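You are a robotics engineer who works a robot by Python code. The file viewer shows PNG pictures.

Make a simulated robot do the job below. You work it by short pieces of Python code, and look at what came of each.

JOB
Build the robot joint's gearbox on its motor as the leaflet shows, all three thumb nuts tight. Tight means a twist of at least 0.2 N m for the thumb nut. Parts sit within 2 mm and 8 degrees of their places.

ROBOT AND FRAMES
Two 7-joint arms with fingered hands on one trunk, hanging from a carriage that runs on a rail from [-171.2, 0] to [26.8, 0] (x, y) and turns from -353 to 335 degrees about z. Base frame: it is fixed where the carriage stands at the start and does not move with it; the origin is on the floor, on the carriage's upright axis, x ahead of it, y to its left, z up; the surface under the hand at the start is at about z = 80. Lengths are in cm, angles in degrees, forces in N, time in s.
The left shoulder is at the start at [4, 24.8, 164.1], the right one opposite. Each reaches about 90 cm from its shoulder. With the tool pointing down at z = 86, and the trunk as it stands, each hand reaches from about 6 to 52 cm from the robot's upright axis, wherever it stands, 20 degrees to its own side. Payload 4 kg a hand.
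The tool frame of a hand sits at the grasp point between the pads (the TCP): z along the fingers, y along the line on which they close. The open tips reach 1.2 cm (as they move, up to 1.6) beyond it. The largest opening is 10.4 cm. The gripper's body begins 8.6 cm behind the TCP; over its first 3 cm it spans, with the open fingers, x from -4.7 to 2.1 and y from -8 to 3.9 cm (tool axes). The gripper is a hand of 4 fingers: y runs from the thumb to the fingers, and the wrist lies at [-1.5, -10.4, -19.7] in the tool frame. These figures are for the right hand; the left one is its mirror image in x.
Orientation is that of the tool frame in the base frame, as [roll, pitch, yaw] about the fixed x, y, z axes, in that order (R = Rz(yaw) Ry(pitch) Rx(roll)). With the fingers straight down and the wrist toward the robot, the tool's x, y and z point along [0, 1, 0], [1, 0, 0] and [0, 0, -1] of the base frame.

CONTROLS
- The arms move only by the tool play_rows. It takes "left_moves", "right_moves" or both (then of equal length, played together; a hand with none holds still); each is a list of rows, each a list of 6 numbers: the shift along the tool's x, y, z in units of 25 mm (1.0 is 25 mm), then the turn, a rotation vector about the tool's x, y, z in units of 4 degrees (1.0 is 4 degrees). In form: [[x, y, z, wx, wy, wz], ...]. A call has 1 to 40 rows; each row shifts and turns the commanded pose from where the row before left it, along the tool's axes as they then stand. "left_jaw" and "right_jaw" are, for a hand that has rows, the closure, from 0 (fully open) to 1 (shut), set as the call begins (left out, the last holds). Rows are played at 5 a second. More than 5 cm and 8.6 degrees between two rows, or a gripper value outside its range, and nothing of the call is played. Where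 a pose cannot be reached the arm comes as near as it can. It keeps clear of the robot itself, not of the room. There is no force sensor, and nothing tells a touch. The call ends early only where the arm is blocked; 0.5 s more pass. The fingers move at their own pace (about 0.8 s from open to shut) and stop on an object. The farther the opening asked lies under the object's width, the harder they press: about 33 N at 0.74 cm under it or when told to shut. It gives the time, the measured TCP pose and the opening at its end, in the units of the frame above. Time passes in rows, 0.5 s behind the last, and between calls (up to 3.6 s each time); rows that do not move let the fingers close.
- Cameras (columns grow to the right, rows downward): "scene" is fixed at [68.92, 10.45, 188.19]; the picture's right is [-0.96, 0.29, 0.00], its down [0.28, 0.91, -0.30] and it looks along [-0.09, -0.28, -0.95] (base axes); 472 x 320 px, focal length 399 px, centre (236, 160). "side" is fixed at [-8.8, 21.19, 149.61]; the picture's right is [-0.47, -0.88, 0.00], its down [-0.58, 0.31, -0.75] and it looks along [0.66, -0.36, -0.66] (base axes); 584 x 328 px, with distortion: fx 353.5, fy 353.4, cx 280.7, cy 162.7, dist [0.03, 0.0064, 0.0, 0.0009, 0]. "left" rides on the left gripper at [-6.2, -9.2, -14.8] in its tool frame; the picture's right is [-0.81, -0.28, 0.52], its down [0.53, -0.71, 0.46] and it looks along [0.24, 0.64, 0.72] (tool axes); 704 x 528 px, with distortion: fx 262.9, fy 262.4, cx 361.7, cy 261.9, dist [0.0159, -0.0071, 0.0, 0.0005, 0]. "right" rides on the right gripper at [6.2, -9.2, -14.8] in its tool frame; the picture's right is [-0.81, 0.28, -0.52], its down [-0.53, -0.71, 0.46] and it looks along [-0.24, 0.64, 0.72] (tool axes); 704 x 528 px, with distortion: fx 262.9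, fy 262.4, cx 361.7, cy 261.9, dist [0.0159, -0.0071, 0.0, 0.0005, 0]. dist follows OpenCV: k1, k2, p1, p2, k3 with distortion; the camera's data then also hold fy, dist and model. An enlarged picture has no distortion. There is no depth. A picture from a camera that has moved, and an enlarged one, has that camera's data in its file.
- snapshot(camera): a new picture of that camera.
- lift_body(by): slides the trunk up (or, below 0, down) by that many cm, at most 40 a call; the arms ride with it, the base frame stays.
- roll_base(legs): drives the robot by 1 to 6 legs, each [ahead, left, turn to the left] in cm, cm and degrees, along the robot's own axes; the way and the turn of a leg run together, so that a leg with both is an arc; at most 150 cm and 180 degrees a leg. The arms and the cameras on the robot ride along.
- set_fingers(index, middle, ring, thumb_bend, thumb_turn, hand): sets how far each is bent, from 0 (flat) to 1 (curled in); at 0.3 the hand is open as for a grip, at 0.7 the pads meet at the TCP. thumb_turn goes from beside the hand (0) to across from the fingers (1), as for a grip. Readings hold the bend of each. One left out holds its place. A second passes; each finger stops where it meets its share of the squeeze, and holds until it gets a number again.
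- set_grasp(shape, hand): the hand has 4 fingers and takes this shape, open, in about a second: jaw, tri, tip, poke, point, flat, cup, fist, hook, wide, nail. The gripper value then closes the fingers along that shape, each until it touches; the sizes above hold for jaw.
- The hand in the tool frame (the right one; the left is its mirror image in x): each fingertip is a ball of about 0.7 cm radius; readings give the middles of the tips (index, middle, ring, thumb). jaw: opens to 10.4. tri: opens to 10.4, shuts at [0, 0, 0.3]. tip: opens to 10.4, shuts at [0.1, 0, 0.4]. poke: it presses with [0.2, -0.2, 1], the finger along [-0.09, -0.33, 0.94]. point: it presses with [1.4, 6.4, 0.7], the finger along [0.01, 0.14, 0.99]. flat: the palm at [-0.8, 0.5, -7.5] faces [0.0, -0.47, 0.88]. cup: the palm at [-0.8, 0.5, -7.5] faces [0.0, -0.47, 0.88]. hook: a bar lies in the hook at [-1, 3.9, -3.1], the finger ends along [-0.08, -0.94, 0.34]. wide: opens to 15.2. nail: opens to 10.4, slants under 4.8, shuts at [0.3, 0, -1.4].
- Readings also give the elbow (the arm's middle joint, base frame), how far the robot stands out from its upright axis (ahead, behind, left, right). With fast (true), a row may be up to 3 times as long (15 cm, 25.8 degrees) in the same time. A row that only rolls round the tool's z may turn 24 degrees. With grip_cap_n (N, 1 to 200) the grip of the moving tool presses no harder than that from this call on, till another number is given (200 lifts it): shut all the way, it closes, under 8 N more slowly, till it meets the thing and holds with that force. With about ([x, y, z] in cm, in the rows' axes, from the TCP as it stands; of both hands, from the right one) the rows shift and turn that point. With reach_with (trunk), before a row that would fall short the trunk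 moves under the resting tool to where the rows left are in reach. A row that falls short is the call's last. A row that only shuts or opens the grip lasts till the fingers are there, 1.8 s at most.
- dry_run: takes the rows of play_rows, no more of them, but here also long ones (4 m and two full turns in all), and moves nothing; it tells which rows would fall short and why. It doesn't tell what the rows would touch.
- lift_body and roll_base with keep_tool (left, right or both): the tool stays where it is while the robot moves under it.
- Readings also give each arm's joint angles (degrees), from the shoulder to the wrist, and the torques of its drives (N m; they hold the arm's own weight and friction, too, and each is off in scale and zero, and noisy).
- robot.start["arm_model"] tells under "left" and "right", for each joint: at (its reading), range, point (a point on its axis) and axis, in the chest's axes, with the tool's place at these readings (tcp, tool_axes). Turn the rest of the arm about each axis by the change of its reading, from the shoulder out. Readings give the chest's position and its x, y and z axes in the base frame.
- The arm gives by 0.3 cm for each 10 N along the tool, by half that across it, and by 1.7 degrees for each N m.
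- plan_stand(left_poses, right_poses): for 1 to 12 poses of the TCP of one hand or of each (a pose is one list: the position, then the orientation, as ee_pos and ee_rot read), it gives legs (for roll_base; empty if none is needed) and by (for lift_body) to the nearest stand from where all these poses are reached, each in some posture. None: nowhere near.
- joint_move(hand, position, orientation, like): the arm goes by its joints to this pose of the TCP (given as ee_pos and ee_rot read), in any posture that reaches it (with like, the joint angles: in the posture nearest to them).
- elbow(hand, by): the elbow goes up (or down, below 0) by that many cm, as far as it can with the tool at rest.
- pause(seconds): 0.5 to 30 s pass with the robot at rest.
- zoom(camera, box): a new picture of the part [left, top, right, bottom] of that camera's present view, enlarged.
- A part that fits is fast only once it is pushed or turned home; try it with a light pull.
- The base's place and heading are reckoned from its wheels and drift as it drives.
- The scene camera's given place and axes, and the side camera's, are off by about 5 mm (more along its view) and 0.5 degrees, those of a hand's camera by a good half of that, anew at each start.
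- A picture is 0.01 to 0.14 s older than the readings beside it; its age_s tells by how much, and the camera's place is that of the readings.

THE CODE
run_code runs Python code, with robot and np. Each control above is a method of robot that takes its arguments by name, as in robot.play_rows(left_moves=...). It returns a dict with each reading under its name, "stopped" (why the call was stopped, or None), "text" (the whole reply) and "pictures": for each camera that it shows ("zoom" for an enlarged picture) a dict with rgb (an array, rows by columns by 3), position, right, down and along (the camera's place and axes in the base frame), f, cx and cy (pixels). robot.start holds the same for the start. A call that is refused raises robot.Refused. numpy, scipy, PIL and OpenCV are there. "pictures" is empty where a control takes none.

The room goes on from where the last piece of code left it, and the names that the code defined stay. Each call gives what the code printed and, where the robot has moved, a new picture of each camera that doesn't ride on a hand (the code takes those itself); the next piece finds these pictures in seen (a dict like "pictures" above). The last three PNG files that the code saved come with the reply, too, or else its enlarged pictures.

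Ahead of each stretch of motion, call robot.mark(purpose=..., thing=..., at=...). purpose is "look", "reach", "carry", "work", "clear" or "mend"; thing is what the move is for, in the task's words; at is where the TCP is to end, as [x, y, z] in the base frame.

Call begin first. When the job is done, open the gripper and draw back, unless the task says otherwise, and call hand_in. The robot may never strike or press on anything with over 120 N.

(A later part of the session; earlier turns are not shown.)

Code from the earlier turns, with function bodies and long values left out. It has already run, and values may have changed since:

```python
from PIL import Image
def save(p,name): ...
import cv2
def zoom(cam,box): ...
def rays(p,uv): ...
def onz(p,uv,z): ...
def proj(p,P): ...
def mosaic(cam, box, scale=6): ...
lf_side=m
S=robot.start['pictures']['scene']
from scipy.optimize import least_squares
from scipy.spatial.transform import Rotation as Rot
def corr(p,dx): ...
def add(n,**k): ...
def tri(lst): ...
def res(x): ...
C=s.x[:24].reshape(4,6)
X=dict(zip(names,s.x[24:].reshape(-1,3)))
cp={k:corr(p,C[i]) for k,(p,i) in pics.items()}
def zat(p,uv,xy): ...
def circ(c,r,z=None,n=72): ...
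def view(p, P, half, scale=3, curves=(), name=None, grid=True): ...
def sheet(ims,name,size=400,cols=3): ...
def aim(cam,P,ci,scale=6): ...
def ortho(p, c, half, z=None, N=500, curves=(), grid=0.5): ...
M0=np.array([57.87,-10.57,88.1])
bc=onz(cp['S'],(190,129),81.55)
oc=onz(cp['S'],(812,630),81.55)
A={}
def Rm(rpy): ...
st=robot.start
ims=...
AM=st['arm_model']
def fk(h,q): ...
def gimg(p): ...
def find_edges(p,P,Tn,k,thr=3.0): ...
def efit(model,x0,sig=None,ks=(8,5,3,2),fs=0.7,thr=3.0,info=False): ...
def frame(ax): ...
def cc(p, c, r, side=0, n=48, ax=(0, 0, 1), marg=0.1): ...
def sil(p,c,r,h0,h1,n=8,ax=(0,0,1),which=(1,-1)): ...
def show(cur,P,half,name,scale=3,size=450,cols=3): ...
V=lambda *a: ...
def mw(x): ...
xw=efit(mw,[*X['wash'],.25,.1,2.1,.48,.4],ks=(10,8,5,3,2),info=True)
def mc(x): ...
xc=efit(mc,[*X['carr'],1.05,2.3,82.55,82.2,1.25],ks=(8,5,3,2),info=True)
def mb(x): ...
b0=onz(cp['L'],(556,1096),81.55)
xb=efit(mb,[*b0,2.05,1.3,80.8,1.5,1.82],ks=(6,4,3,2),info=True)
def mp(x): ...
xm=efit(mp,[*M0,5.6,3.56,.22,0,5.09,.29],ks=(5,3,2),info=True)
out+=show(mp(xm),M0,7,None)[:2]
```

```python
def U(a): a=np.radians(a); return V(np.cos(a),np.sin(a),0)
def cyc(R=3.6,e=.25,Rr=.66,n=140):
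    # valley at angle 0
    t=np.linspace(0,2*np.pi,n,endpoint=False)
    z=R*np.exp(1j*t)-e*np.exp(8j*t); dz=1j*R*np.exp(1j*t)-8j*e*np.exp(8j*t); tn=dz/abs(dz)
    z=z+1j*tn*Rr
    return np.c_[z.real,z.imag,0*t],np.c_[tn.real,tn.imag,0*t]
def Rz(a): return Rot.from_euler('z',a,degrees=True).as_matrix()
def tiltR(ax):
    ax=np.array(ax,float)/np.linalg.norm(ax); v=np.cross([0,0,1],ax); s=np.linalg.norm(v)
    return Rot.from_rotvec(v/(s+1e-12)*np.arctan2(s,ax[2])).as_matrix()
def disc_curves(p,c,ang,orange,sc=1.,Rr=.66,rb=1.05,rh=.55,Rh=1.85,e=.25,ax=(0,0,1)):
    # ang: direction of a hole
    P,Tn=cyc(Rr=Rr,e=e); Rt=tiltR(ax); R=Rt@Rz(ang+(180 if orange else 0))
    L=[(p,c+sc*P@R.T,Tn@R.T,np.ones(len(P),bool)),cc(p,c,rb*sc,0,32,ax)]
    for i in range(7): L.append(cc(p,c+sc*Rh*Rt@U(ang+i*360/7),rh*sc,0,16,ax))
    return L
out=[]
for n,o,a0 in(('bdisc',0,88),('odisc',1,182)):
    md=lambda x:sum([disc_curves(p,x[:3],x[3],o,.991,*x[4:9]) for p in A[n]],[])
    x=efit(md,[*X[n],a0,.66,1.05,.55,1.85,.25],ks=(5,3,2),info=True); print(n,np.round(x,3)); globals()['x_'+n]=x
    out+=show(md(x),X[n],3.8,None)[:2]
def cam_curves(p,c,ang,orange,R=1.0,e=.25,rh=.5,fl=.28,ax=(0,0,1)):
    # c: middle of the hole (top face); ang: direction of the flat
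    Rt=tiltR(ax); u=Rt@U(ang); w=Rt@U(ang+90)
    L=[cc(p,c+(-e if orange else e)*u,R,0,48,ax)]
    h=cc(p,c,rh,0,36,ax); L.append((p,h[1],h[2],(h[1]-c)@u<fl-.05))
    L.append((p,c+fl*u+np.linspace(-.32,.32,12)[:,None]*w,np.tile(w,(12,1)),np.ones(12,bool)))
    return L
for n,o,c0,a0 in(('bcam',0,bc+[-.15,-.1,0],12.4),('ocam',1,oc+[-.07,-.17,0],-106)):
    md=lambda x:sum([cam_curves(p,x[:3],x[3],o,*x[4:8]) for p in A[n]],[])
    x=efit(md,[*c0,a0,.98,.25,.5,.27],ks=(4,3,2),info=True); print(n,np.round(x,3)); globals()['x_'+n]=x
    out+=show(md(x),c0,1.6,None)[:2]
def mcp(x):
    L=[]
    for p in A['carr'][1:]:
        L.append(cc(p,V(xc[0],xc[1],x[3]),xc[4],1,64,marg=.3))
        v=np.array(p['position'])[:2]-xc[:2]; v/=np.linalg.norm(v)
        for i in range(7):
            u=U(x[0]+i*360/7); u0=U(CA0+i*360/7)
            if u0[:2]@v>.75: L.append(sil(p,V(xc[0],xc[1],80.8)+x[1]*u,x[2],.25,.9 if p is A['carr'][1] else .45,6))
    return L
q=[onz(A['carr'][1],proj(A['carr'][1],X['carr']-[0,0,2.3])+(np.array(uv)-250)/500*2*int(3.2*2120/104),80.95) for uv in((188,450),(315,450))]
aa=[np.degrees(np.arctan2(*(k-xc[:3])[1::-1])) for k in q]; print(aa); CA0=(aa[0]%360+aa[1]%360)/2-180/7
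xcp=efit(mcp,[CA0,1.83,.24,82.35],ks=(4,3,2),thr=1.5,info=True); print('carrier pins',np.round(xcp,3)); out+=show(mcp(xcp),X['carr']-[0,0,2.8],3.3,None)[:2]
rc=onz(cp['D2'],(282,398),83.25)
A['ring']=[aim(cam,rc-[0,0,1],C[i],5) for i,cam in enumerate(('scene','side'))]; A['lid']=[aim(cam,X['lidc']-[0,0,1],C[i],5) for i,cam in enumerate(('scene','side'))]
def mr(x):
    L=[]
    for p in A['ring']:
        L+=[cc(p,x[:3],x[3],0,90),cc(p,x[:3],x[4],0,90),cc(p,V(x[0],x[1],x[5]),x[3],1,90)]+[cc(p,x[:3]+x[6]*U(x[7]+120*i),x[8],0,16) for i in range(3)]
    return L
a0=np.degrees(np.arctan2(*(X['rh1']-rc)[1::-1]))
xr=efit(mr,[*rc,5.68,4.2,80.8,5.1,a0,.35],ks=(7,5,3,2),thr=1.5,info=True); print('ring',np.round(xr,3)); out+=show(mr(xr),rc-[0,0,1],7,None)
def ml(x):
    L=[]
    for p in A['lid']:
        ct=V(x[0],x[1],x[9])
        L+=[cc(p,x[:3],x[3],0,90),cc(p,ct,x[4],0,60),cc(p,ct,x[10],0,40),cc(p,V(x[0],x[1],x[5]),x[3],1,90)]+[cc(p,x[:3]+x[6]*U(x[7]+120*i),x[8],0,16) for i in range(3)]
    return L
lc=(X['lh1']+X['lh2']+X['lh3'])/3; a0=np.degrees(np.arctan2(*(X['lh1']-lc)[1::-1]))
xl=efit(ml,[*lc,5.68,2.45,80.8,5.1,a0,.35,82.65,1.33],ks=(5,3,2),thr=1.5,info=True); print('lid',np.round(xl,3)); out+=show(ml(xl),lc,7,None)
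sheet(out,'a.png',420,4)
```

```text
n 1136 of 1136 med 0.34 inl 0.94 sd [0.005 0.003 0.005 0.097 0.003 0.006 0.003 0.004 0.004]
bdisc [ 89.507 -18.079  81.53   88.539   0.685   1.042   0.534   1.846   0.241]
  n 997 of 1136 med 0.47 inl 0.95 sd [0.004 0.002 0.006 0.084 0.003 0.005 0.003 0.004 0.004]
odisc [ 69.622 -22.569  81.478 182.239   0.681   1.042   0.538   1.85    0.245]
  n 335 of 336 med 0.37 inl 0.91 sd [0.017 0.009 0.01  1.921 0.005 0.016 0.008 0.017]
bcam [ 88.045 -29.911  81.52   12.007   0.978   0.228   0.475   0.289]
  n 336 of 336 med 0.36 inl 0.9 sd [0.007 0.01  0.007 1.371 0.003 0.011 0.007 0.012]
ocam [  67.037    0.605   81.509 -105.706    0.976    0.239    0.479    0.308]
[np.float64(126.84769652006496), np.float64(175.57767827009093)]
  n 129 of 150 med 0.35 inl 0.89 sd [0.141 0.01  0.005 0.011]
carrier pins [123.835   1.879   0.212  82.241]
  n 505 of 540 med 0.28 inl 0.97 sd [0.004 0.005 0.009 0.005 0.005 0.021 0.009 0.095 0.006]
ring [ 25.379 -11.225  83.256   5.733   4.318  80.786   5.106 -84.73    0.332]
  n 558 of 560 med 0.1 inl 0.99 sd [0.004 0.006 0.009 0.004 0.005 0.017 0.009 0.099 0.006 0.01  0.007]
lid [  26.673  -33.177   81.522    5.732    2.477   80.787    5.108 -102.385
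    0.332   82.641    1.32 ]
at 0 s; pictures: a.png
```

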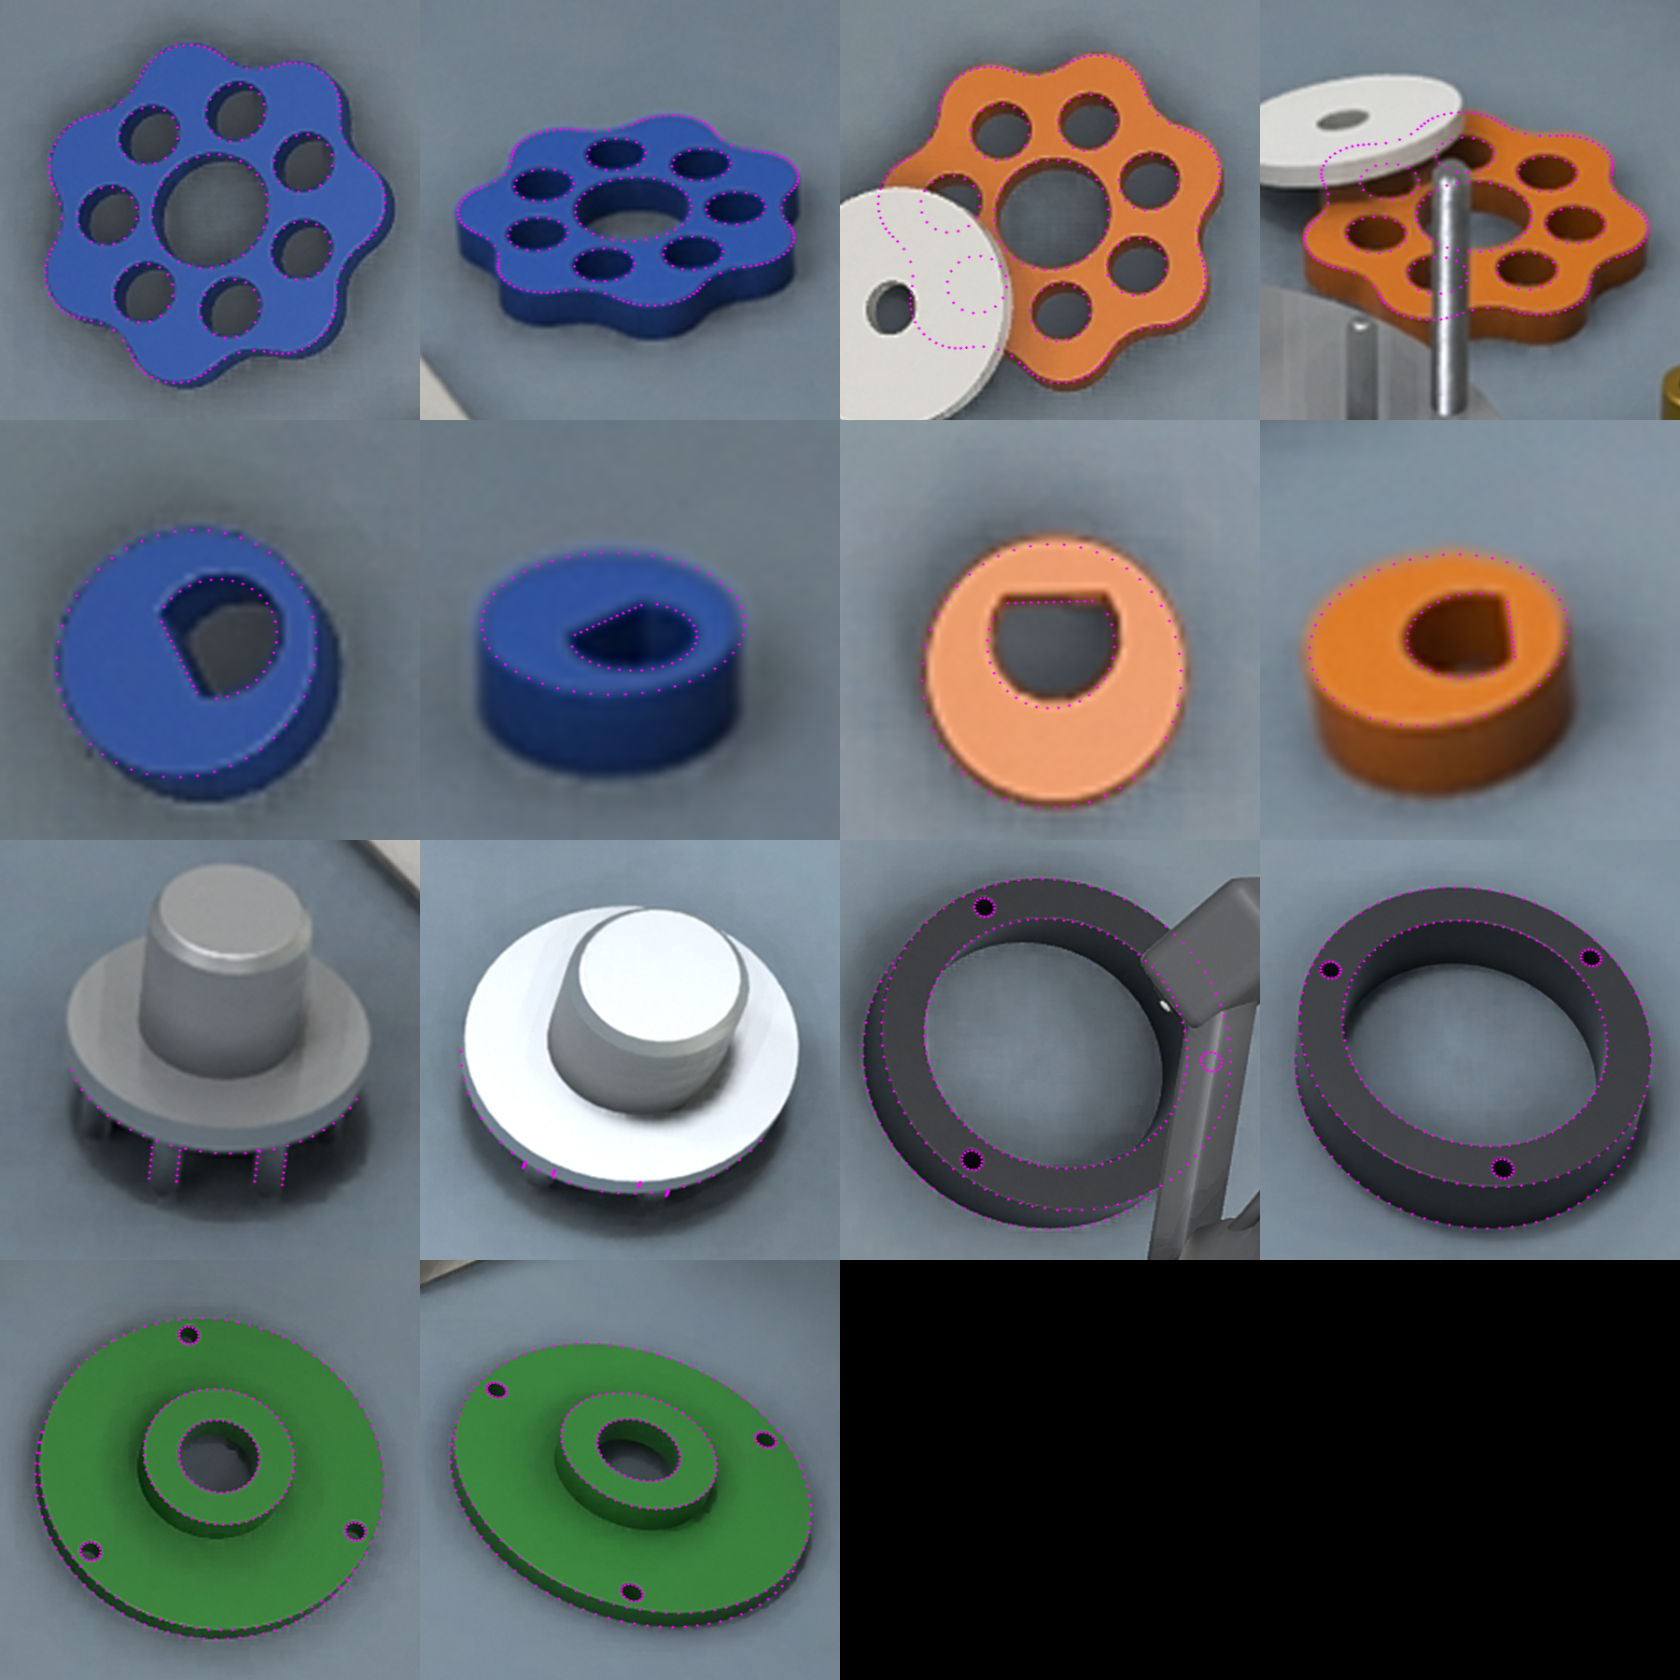

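```python
def Rd(psi): return Rz(psi)@np.array([[0,1,0],[1,0,0],[0,0,-1.]])
def rpy(R): return Rot.from_matrix(R).as_euler('xyz',degrees=True)
def rod(a,th):
    K=np.array([[0,-a[2],a[1]],[a[2],0,-a[0]],[-a[1],a[0],0]]); return np.eye(3)+np.sin(th)*K+(1-np.cos(th))*K@K
AMn={h:dict(ax=np.array(AM[h]['axis'])/np.linalg.norm(AM[h]['axis'],axis=1)[:,None],pt=np.array(AM[h]['point']),at=np.array(AM[h]['at']),tcp=np.array(AM[h]['tcp']),R=np.array(AM[h]['tool_axes']).T,rg=np.array(AM[h]['range'])) for h in AM}
def fk(h,q):
    m=AMn[h]; Rr=np.eye(3); t=np.zeros(3); pts=np.zeros((7,3)); axs=np.zeros((7,3))
    for i in range(7):
        a,p=m['ax'][i],m['pt'][i]; pts[i]=Rr@p+t; axs[i]=Rr@a
        Ri=rod(a,np.radians(q[i]-m['at'][i])); t=Rr@(p-Ri@p)+t; Rr=Rr@Ri
    return Rr@m['tcp']+t,Rr@m['R'],pts,axs
def ik(h,stand,P,R,q0,it=40):
    Rc=Rz(stand[1]); c=V(stand[0],0,stand[2]); Pl=Rc.T@(P-c); Rl=Rc.T@R
    m=AMn[h]; q=np.array(q0,float); lo,hi=m['rg'][:,0]+3,m['rg'][:,1]-3; mid=(lo+hi)/2; hw=(hi-lo)/2
    for k in range(it):
        p,Rq,pts,axs=fk(h,q); e=np.r_[Pl-p,30*Rot.from_matrix(Rl@Rq.T).as_rotvec()]
        J=np.vstack([np.cross(axs,p-pts).T,30*axs.T]); Jp=J.T@np.linalg.inv(J@J.T+.5*np.eye(6))
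        g=-((q-mid)/hw)**7*0.15*(k<it-6)
        dq=Jp@e+(np.eye(7)-Jp@J)@g; dq*=min(1,.3/(np.abs(dq).max()+1e-9)); q=np.clip(q+np.degrees(dq),lo,hi)
    return q,np.linalg.norm(e),c+pts@Rc.T
def yawrange(h,stand,P,psi0):
    q,e,pts=ik(h,stand,P,Rd(psi0),AMn[h]['at'],80)
    if e>.3: return None
    o=[]
    for s in(-1,1):
        qq=q; a=psi0; ymin=pts[3,1]; 
        while abs(a-psi0)<250:
            q2,e,p2=ik(h,stand,P,Rd(a+s*15),qq,20)
            if e>.3: break
            qq=q2;a+=s*15; ymin=min(ymin,p2[3,1])
        o.append((a,int(ymin)))
    return o
tg=dict(motor=V(57.9,-10.6,92),r8=V(98.75,-5.2,82.5),bcam=V(88.1,-29.9,81.5),ring=V(25.4,-11.2,82),lid=V(26.7,-33.2,82),n2=V(40.7,-10.7,82))
import time; t0=time.time()
for h,stand,ps in(('right',(26.5,15,135),15),('right',(26.5,30,140),15),('right',(26.5,45,145),15),('left',(26.5,-30,135),-30)):
    print(h,stand,{k:yawrange(h,stand,P,ps) for k,P in tg.items()})
print(time.time()-t0)
for uv in [(383,39)]: print('leaflet corner',onz(cp['S'],uv,80.8))
print(tri([(cp['S1'],(17,195)),(corr(lf_side,C[1]),(275,36))]),tri([(cp['S1'],(1056,523)),(corr(lf_side,C[1]),(478,995))]),tri([(cp['S1'],(231,757)),(corr(lf_side,C[1]),(11,526))]))
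Sc=corr(S,C[0]); Dc=corr(st['pictures']['side'],C[1])
print('wall foot', onz(Sc,(440,82),0), onz(Sc,(470,73),0), 'corner',onz(Dc,(310,73),80.8))
```

```text
right (26.5, 15, 135) {'motor': None, 'r8': [(-45, -24), (60, -25)], 'bcam': [(-135, -44), (105, -45)], 'ring': [(-150, -46), (120, -50)], 'lid': None, 'n2': [(-120, -47), (270, -51)]}
right (26.5, 30, 140) {'motor': [(-90, -47), (270, -48)], 'r8': [(-60, -25), (75, -27)], 'bcam': [(-165, -44), (120, -45)], 'ring': [(-150, -41), (135, -43)], 'lid': None, 'n2': [(-135, -43), (270, -45)]}
right (26.5, 45, 145) {'motor': None, 'r8': [(-75, -25), (75, -27)], 'bcam': [(-165, -40), (105, -40)], 'ring': [(-135, -35), (150, -35)], 'lid': None, 'n2': None}
left (26.5, -30, 135) {'motor': [(-285, 4), (45, 12)], 'r8': [(-90, 12), (45, 10)], 'bcam': [(-75, 1), (-15, 1)], 'ring': [(-270, 0), (45, 16)], 'lid': None, 'n2': [(-285, 0), (60, 14)]}
6.9678425788879395
leaflet corner [ 78.53621977 -31.79672666  80.8       ]
[ 78.61706929 -46.55210827 106.97674201] [ 37.03177332 -31.67547361  81.16552486] [ 78.58435927 -31.67089861  81.25344364]
wall foot [-64.35682142 -54.81105418   0.        ] [-81.95227976 -54.97797195   0.        ] corner [105.37052995 -53.43071771  80.8       ]
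at 0 s; pictures: none, as the robot has not moved
```

```python
LOG=[]; ST=dict(st)
def upd(r,quiet=False):
    global ST
    if 'right_ee_pos' in r:
        ST={k:v for k,v in r.items() if k not in('pictures',)}; LOG.append(ST)
    if r.get('stopped'): print('STOPPED:',r['stopped'])
    return r
robot.mark(purpose='reach',thing='washer',at=[72.8,-21.6,82])
r=upd(robot.roll_base(legs=[[26.3,0,0],[0,0,35]])); print(r['text'])
```

```text
clock: 3.6
left_ee_pos: [65.92, 33.4, 114.63]
left_ee_rot: [-180.0, 0.0, 125.3]
left_gripper_width: 10.35
left_shape: jaw
left_bend: [0.3, 0.3, 0.3, 0.3, 0.97]
left_fingertips: [[-0.53, 5.7, 0.3], [1.05, 5.85, 0.35], [2.81, 5.94, 0.01], [-0.11, -5.92, 0.22]]
left_joint angles: [23.6, 18.6, -54.7, 92.6, -0.5, -69.7, 57.0]
left_joint torques: [13.27, -2.39, 5.14, 7.33, -0.72, 0.41, 0.11]
left_elbow: [22.56, 37.56, 135.78]
right_ee_pos: [82.6, -6.57, 109.56]
right_ee_rot: [180.0, 0.0, 125.2]
right_gripper_width: 10.36
right_shape: jaw
right_bend: [0.3, 0.3, 0.3, 0.3, 0.97]
right_fingertips: [[0.57, 5.88, 0.29], [-1.15, 5.91, 0.41], [-2.74, 5.83, -0.07], [0.03, -5.99, 0.28]]
right_joint angles: [-19.2, 42.8, -8.7, 103.4, 22.5, -40.6, 24.1]
right_joint torques: [4.65, 9.09, 5.26, 5.92, -0.11, 0.74, -0.01]
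right_elbow: [52.34, -38.48, 140.49]
trunk travel left (down, up): [-76.3, 0.0]
robot x, y, heading: [26.62, 0.18, 35.2]
stands out: [59.2, 9.4, 40.6, 54.3]
chest position: [26.48, -0.03, 164.08]
chest axes: [[0.8175, 0.576, 0.0], [-0.576, 0.8175, 0.0], [0.0, 0.0, 1.0]]
at 4 s; pictures: scene, side
```

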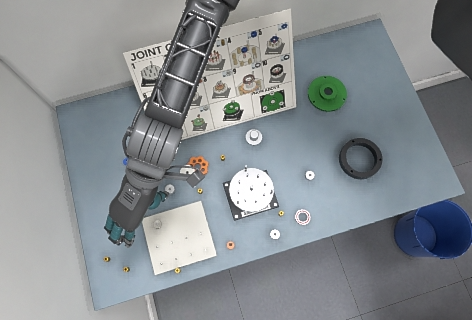

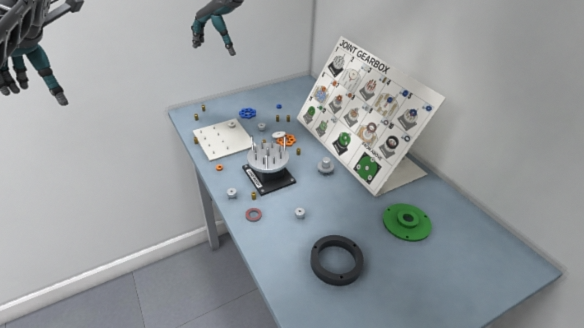

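```python
SZ={'scene':(472,320),'side':(584,328),'left':(704,528),'right':(704,528)}
def snap(cam): return robot.snapshot(camera=cam)['pictures'][cam]
def zoom_at(cam,u,scale=6):
    W,H=SZ[cam]; w,h=W/scale,H/scale
    x0=min(max(u[0]-w/2,0),W-w); y0=min(max(u[1]-h/2,0),H-h)
    return zoom(cam,[x0,y0,x0+w,y0+h])
def roller_curves(p,c,ax=(0,0,1),R=.59,H=2.12,rh=.285,bottom=True):
    # c: middle of the top face
    a=np.array(ax,float)/np.linalg.norm(ax)
    L=[cc(p,c-a*.02,R,-1,32,ax),sil(p,c,R,-H+.15,-.15,10,ax)]
    if bottom: L.append(cc(p,c-a*(H-.02),R,1,32,ax,marg=.3))
    return L
def motor_curves(p,pins=range(8),plate=True,studs=range(3),d=V(0,0,0),zs=.3):
    c0=xm[:3]+d; L=[]
    if plate: L.append(cc(p,c0,xm[3],-1,90))
    for i in pins:
        c=c0+xm[4]*U(45*i); L+=[sil(p,c,xm[5],.3,1.9,5),cc(p,c,xm[5],1,12)]
    for i in studs:
        c=c0+xm[7]*U(120*i+30); L+=[sil(p,c,xm[8],zs,4.2,12)]+([cc(p,c,xm[8],1,12)] if zs<.5 else [])
    return L
def nut_curves(p,c,ang,R=1.26,ax=(0,0,1),H=1.2):
    Rt=tiltR(ax); P=[];Tn=[]
    for i in range(12):
        a,b=R*U(ang+30*i),R*U(ang+30*i+30)
        for t in(.25,.5,.75): P.append(a+(b-a)*t); Tn.append((b-a)/np.linalg.norm(b-a))
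    P=np.array(P)@Rt.T; Tn=np.array(Tn)@Rt.T; v=np.array(p['position'])-c; v-=Rt[:,2]*(v@Rt[:,2]); v/=np.linalg.norm(v)
    return [(p,c+P,Tn,P@v<-.1),(p,c+P-H*Rt[:,2],Tn,P@v>.3)]
PARTS={}
# refine the rollers with the two fixed cameras and the first hand pictures
def shiftx(x): return x
for i in range(1,9):
    n='r%d'%i; ps=[aim('scene',X[n],C[0]),aim('side',X[n],C[1]),cp['R'],cp['L']]
    x=efit(lambda x:sum([roller_curves(p,x) for p in ps],[]),X[n],ks=(4,3,2)); print(n,np.round(x-X[n],3)); PARTS[n]=x
pr=snap('right'); save(pr,'a.png')
print({k:v for k,v in pr.items() if k!='rgb'})
im=pr['rgb'].copy()
for n,P in list(PARTS.items())+[('w',xw[:3]),('bd',x_bdisc[:3]),('od',x_odisc[:3]),('bc',x_bcam[:3])]:
    u=proj(pr,P); cv2.circle(im,(int(u[0]),int(u[1])),2,(255,0,255),-1)
Image.fromarray(cv2.resize(im,None,fx=2,fy=2)).save('a.png')
```

```text
r1 [ 0.147 -0.078 -0.154]
r2 [ 0.171 -0.073 -0.162]
r3 [ 0.042 -0.035 -0.107]
r4 [ 0.087 -0.022 -0.125]
r5 [ 0.011  0.02  -0.072]
r6 [ 0.142  0.041 -0.088]
r7 [ 0.189  0.027 -0.103]
r8 [ 0.054 -0.002 -0.014]
{'position': array([ 71.59,  -6.75, 124.25]), 'right': array([ 0.6914, -0.5035,  0.5182]), 'down': array([-0.2763, -0.8469, -0.4544]), 'along': array([ 0.6676,  0.171 , -0.7246]), 'f': 262.9, 'cx': 361.7, 'cy': 261.9, 'fy': 262.4, 'dist': array([ 0.0159, -0.0071,  0.    ,  0.0005,  0.    ]), 'model': 'radial', 'age_s': 0.108}
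at 4 s; pictures: a.png
```

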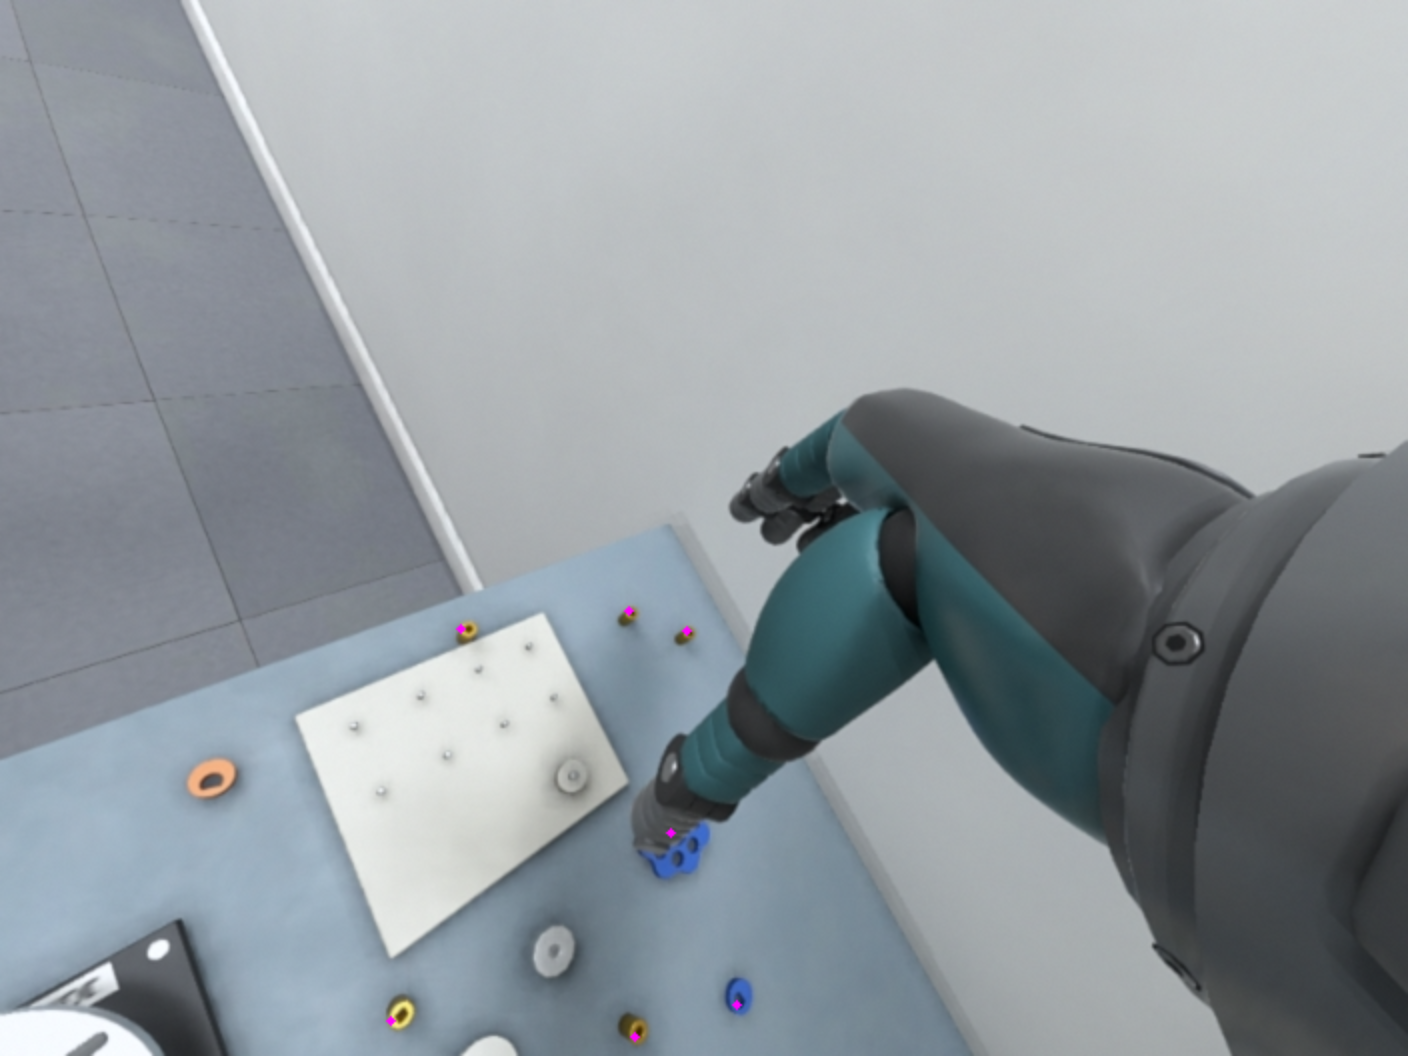

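```python
def rawzoom(cam,P,guess,scale=6): return zoom_at(cam,proj(guess,P),scale)
# new enlargements from the fixed cameras (the hands no longer hide anything)
allp=dict(PARTS); allp.update(n1=X['n1'],n2=X['n2'],n3=X['n3'],ocam=x_ocam[:3],bcam=x_bcam[:3],bdisc=x_bdisc[:3],odisc=x_odisc[:3],bear=xb[:3],wash=xw[:3],motor=xm[:3]+[0,0,2])
F={n:[aim('scene',P,C[0]),aim('side',P,C[1])] for n,P in allp.items()}
shot1={n:rawzoom('right',allp[n],pr) for n in('r1','r2','r4','r6','r7','r8','n1','ocam','bcam','bdisc')}
shot1_st=dict(ST); shot1_full=pr
def mro(x,ps): return sum([roller_curves(p,x[:3],H=x[3],R=x[4])+[cc(p,x[:3],x[5],0,16)] for p in ps],[])
out=[]
for n in('r5','r3','r4'):
    ps=F[n]+[cp['R'],cp['L']]
    x=efit(lambda x:mro(x,ps),[*X[n],2.1,.59,.29],ks=(4,3,2),info=True); print(n,np.round(x,3)); out+=show(mro(x,ps),x[:3]-[0,0,1],1.7,None)
sheet(out,'a.png',400,4)
ims=[view(shot1[n],allp[n]-[0,0,.5],2.2,3,[allp[n][None]]) for n in('r1','r4','r6','r8','n1','ocam')]
sheet(ims,'b.png',400,3)
```

```text
n 247 of 256 med 0.4 inl 0.88 sd [0.005 0.005 0.012 0.021 0.004 0.006]
r5 [51.706 -3.116 82.837  2.112  0.579  0.28 ]
  n 254 of 256 med 0.31 inl 0.95 sd [0.007 0.005 0.014 0.024 0.005 0.007]
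r3 [ 62.188 -22.816  82.788   2.087   0.582   0.268]
  n 229 of 256 med 0.28 inl 0.91 sd [0.009 0.005 0.015 0.025 0.005 0.008]
r4 [ 70.86  -15.476  82.794   2.111   0.578   0.258]
at 4 s; pictures: a.png, b.png
```

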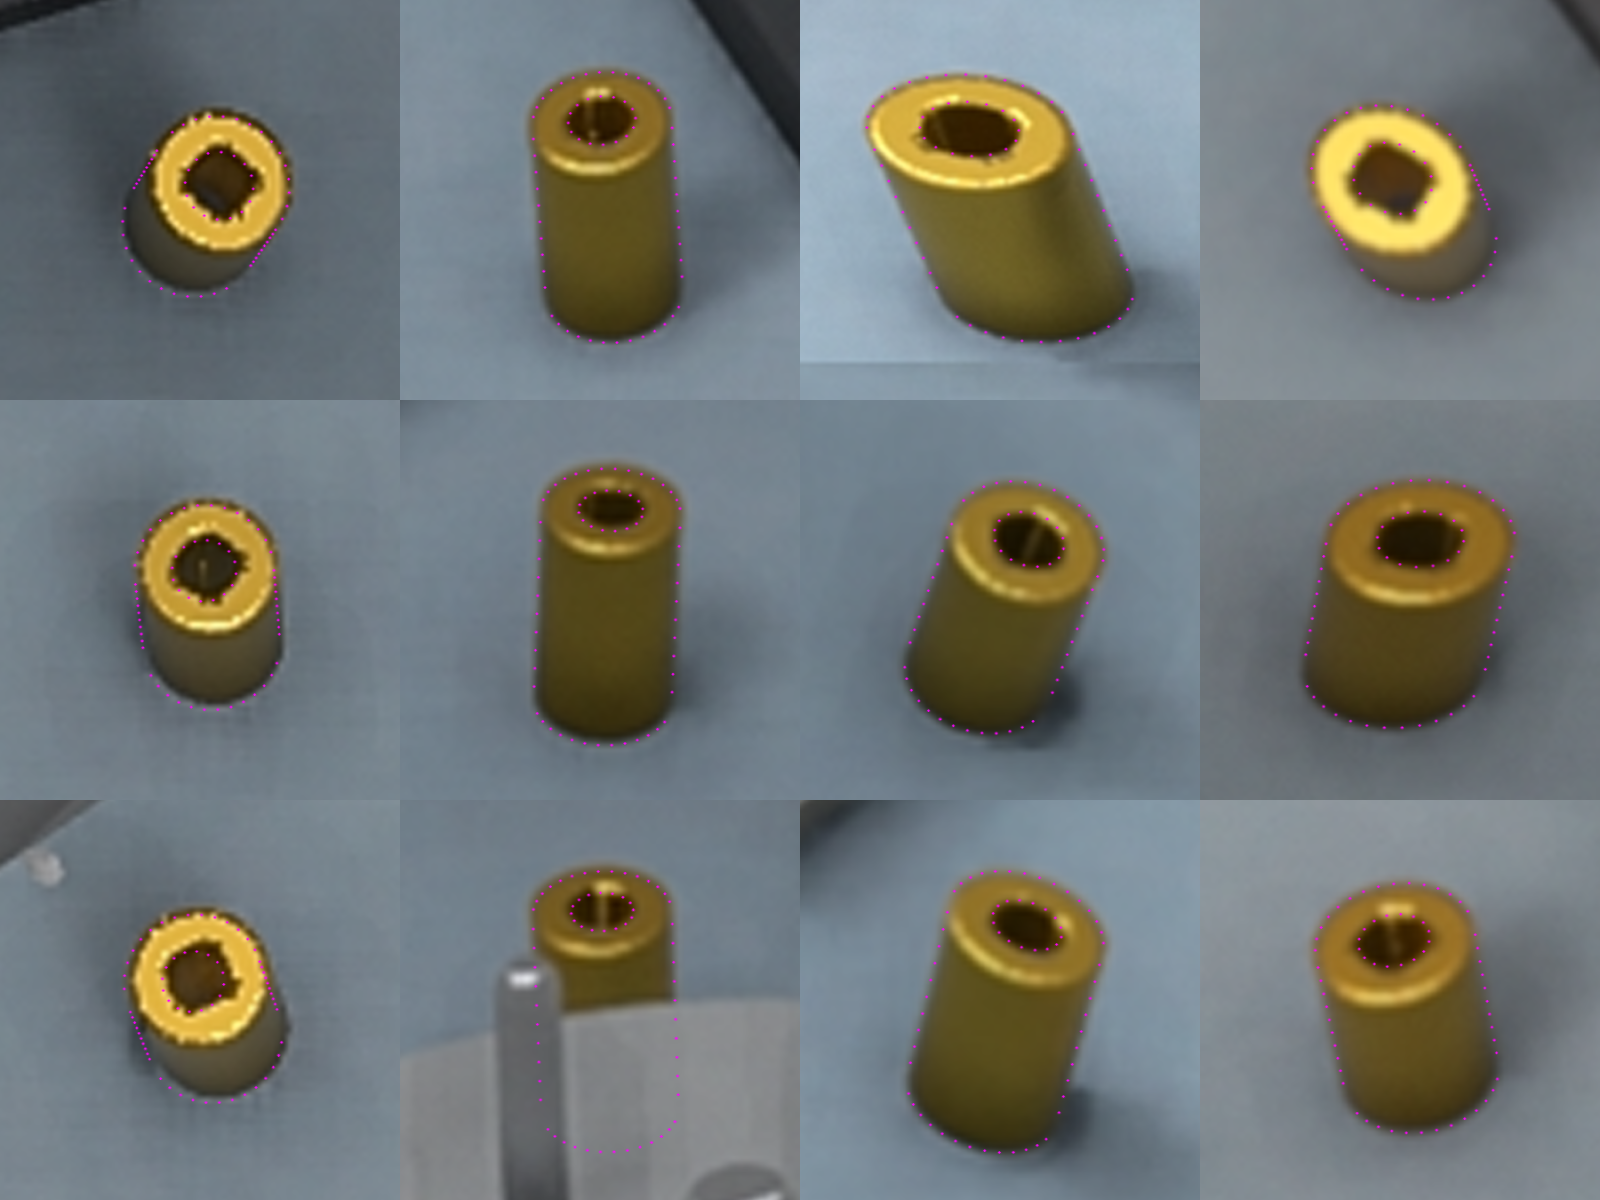

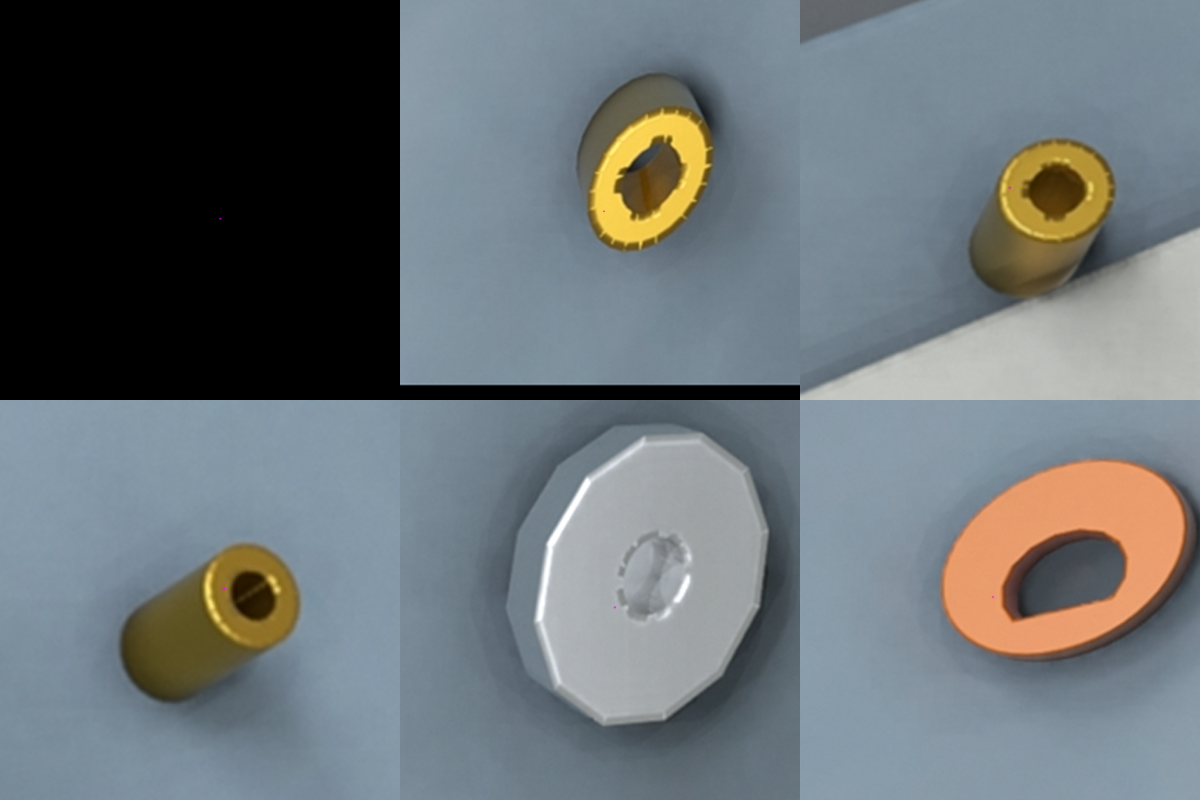

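```python
robot.mark(purpose='reach',thing='washer',at=[72.8,-21.6,82])
r=upd(robot.lift_body(by=-18))
r=upd(robot.set_grasp(shape='tip',hand='right')); print(r['text'])
PSI={'left':35.,'right':35.}
def cur(h='right'):
    P=np.array(ST[h+'_ee_pos'],float); R=Rm(ST[h+'_ee_rot'])
    Rt=tiltR(-R[:,2]); y=Rt.T@R[:,1]; psi=np.degrees(np.arctan2(y[1],y[0])); psi+=360*np.round((PSI[h]-psi)/360)
    return np.r_[P,psi,Rot.from_matrix(Rt).as_rotvec(degrees=True)[:2]]
def poseR(s): return Rot.from_rotvec([s[4],s[5],0],degrees=True).as_matrix()@Rd(s[3])
def tilt_of(ax): return Rot.from_matrix(tiltR(ax)).as_rotvec(degrees=True)[:2]
def W_(P,psi,tilt=(0,0),v=4.0,w=8.0): return (np.r_[np.array(P,float)[:3],psi,tilt[0],tilt[1]],v,w)
def states(s0,wps,n=None,smooth=1.0):
    S=[s0]; t=[0.]
    for s,v,w in wps:
        d=s-S[-1]; t.append(t[-1]+max(np.linalg.norm(d[:3])/v,np.linalg.norm(d[3:])/w,1e-3)); S.append(s)
    S=np.array(S); t=np.array(t); Tt=t[-1]+2*smooth
    N=max(1,int(np.ceil(Tt-1e-6))) if n is None else n
    tt=np.linspace(0,Tt,N+1)-smooth; o=np.linspace(-smooth,smooth,21)
    out=np.array([[np.interp(x+o,t,S[:,k]).mean() for k in range(6)] for x in tt]); out[0]=s0; out[-1]=S[-1]
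    return out
def rows_of(SS):
    rows=[]
    for a,b in zip(SS[:-1],SS[1:]):
        Ra,Rb=poseR(a),poseR(b)
        rows.append([float(v) for v in np.r_[Ra.T@(b[:3]-a[:3])/2.5,Rot.from_matrix(Ra.T@Rb).as_rotvec(degrees=True)/4]])
    return rows
wn=V(xw[3],xw[4],1); wn/=np.linalg.norm(wn); wc=xw[:3]-wn*.2
SR=states(cur(),[W_(wc+wn*7+[0,0,1],95,tilt_of(wn)),W_(wc+wn*4.5,102,tilt_of(wn),v=2)])
SL=states(cur('left'),[W_([64.9,24,91.5],-85)])
n=max(len(SR),len(SL))-1; print(len(SR),len(SL))
print(robot.dry_run(right_moves=rows_of(SR))['text'])
print(robot.dry_run(left_moves=rows_of(SL))['text'])
save(snap('right'),'a.png')
```

```text
clock: 7.3
left_ee_pos: [66.11, 33.45, 96.68]
left_ee_rot: [-180.0, 0.0, 125.3]
left_gripper_width: 10.35
left_shape: jaw
left_bend: [0.3, 0.3, 0.3, 0.3, 0.97]
left_fingertips: [[-0.53, 5.7, 0.3], [1.05, 5.85, 0.35], [2.81, 5.94, 0.01], [-0.11, -5.92, 0.22]]
left_joint angles: [23.6, 18.6, -54.7, 92.5, -0.6, -69.7, 57.0]
left_joint torques: [12.75, -1.99, 5.38, 7.36, -0.67, 0.49, 0.08]
left_elbow: [22.64, 37.06, 118.05]
right_ee_pos: [82.59, -6.56, 91.54]
right_ee_rot: [180.0, 0.0, 125.2]
right_gripper_width: 10.29
right_shape: tip
right_bend: [0.31, 0.92, 0.93, 0.3, 0.97]
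right_fingertips: [[0.03, 5.87, 0.32], [-0.93, -0.38, -4.7], [-2.46, -0.66, -5.28], [0.03, -5.99, 0.28]]
right_joint angles: [-19.2, 42.8, -8.7, 103.3, 22.4, -40.4, 24.1]
right_joint torques: [4.73, 7.91, 4.85, 5.7, -0.16, 0.62, -0.03]
right_elbow: [52.59, -38.78, 122.34]
trunk travel left (down, up): [-58.3, 18.0]
robot x, y, heading: [26.62, 0.18, 35.2]
stands out: [59.2, 9.4, 40.6, 54.3]
chest position: [26.53, -0.04, 146.21]
chest axes: [[0.8173, 0.5762, 0.0], [-0.5762, 0.8173, 0.0], [0.0, 0.0, 1.0]]
13 19
every row is in reach
right fingertips at the last pose, as now bent (base frame): [[72.9, -15.9, 85.8], [76.6, -21.7, 89.9], [78.4, -21.7, 90.0], [75.4, -27.4, 85.3]]
every row is in reach
left fingertips at the last pose, as now bent (base frame): [[64.8, 18.2, 91.1], [66.5, 18.2, 91.0], [68.2, 18.3, 91.4], [64.4, 29.9, 91.2]]
at 7 s; pictures: scene, side, a.png
```

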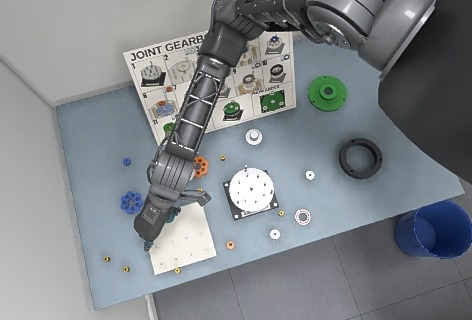

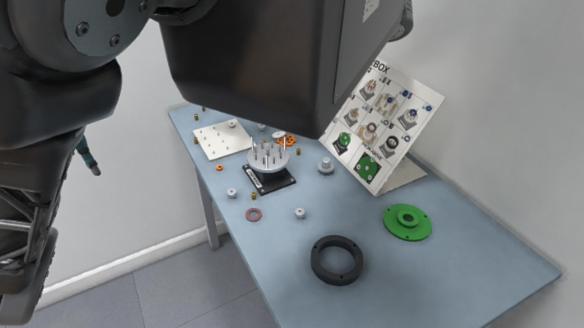

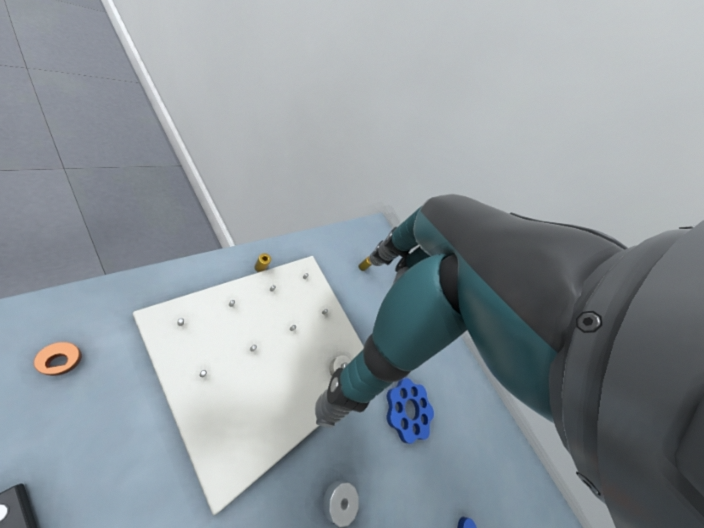

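```python
pr=snap('right')
shot2={n:rawzoom('right',allp[n],pr,5) for n in('r6','r7','n1','ocam','bdisc')}; shot2_st=dict(ST); shot2_full=pr
ch=V(26.51,-0.02,146.16)
CMD={h:np.r_[ch+Rz(35.2)@AMn[h]['tcp'],35.2,0,0] for h in('left','right')}
print(CMD)
def play(SR=None,SL=None,jaw=None,cap=None,verbose=True):
    kw={}
    if SR is not None: kw['right_moves']=rows_of(SR)
    if SL is not None: kw['left_moves']=rows_of(SL)
    if jaw is not None: kw['right_jaw']=float(jaw)
    if cap is not None: kw['grip_cap_n']=cap
    r=upd(robot.play_rows(**kw))
    for h,S_ in(('right',SR),('left',SL)):
        if S_ is not None: CMD[h]=S_[-1].copy(); PSI[h]=S_[-1][3]
    if verbose or r.get('stopped'):
        print('t',r['clock'],'cmd',np.round(CMD['right'],2),'err',np.round(cur()-CMD['right'],2),'w',r['right_gripper_width'],'tips',r['right_fingertips'][0],r['right_fingertips'][3],'q',r['right_joint angles'],'elb',r['right_elbow'],'chest z',r['chest position'][2])
        if r.get('stopped'): print(r['text'])
    return r
def go(*wps,jaw=None,cap=None,smooth=1.0,check=True,verbose=True):
    SS=states(CMD['right'],list(wps),smooth=smooth)
    if check:
        t=robot.dry_run(right_moves=rows_of(SS)[:40])['text']
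        if not t.startswith('every row'): print(t); raise RuntimeError('not in reach')
    r=None
    for i in range(0,len(SS)-1,40): r=play(SS[i:i+41],jaw=jaw if i==0 else None,cap=cap if i==0 else None,verbose=verbose)
    return r
wR=[W_(wc+wn*7+[0,0,1],95,tilt_of(wn)),W_(wc+wn*3.5,102,tilt_of(wn),v=2)]
SL=states(CMD['left'],[W_([64.9,24,91.5],-85)]); SR=states(CMD['right'],wR,n=len(SL)-1)
robot.mark(purpose='reach',thing='washer',at=[72.8,-21.6,82])
r=play(SR,SL,jaw=0.42); print(r['text'])
save(snap('right'),'a.png'); save(snap('left'),'b.png')
```

```text
{'left': array([66.08554558, 33.4289311 , 96.67      , 35.2       ,  0.        ,
        0.        ]), 'right': array([82.60244129, -6.58738377, 91.52      , 35.2       ,  0.        ,
        0.        ])}
t 11.4 cmd [ 73.91 -21.57  84.92 102.    -1.04  18.79] err [ 0.04 -0.02 -0.11  0.11 -0.03  0.01] w 5.97 tips [0.12, 3.66, 0.42] [0.06, -3.8, 0.39] q [-8.5, 54.5, -22.1, 64.7, 111.5, -67.7, -97.5] elb [58.71, -39.29, 126.1] chest z 146.16
clock: 11.4
left_ee_pos: [64.9, 24.02, 91.41]
left_ee_rot: [179.6, -0.2, 5.0]
left_gripper_width: 10.36
left_shape: jaw
left_bend: [0.3, 0.3, 0.3, 0.3, 0.97]
left_fingertips: [[-0.53, 5.7, 0.3], [1.05, 5.85, 0.35], [2.81, 5.94, 0.01], [-0.11, -5.92, 0.22]]
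left_joint angles: [46.7, 11.5, -76.4, 57.7, 91.4, -64.3, -88.4]
left_joint torques: [16.72, -2.16, 5.95, 5.22, 0.48, 0.18, 0.15]
left_elbow: [33.03, 39.1, 124.37]
right_ee_pos: [73.95, -21.59, 84.81]
right_ee_rot: [177.0, -18.6, -167.4]
right_gripper_width: 5.97
right_shape: tip
right_bend: [0.46, 0.93, 0.95, 0.47, 1.0]
right_fingertips: [[0.12, 3.66, 0.42], [-0.93, -0.45, -4.76], [-2.5, -0.72, -5.45], [0.06, -3.8, 0.39]]
right_joint angles: [-8.5, 54.5, -22.1, 64.7, 111.5, -67.7, -97.5]
right_joint torques: [4.61, 12.89, 4.49, 2.2, 0.48, -0.35, -0.01]
right_elbow: [58.71, -39.29, 126.1]
left joints allow a turn about the tool's z of: [40.0, -160.0]
right joints allow a turn about the tool's z of: [50.0, -90.0]
trunk travel left (down, up): [-58.3, 18.0]
robot x, y, heading: [26.62, 0.18, 35.2]
stands out: [57.8, 9.4, 36.2, 64.9]
chest position: [26.53, -0.04, 146.16]
chest axes: [[0.8173, 0.5762, 0.0001], [-0.5762, 0.8173, 0.0], [-0.0001, -0.0001, 1.0]]
at 11 s; pictures: scene, side, a.png, b.png
```

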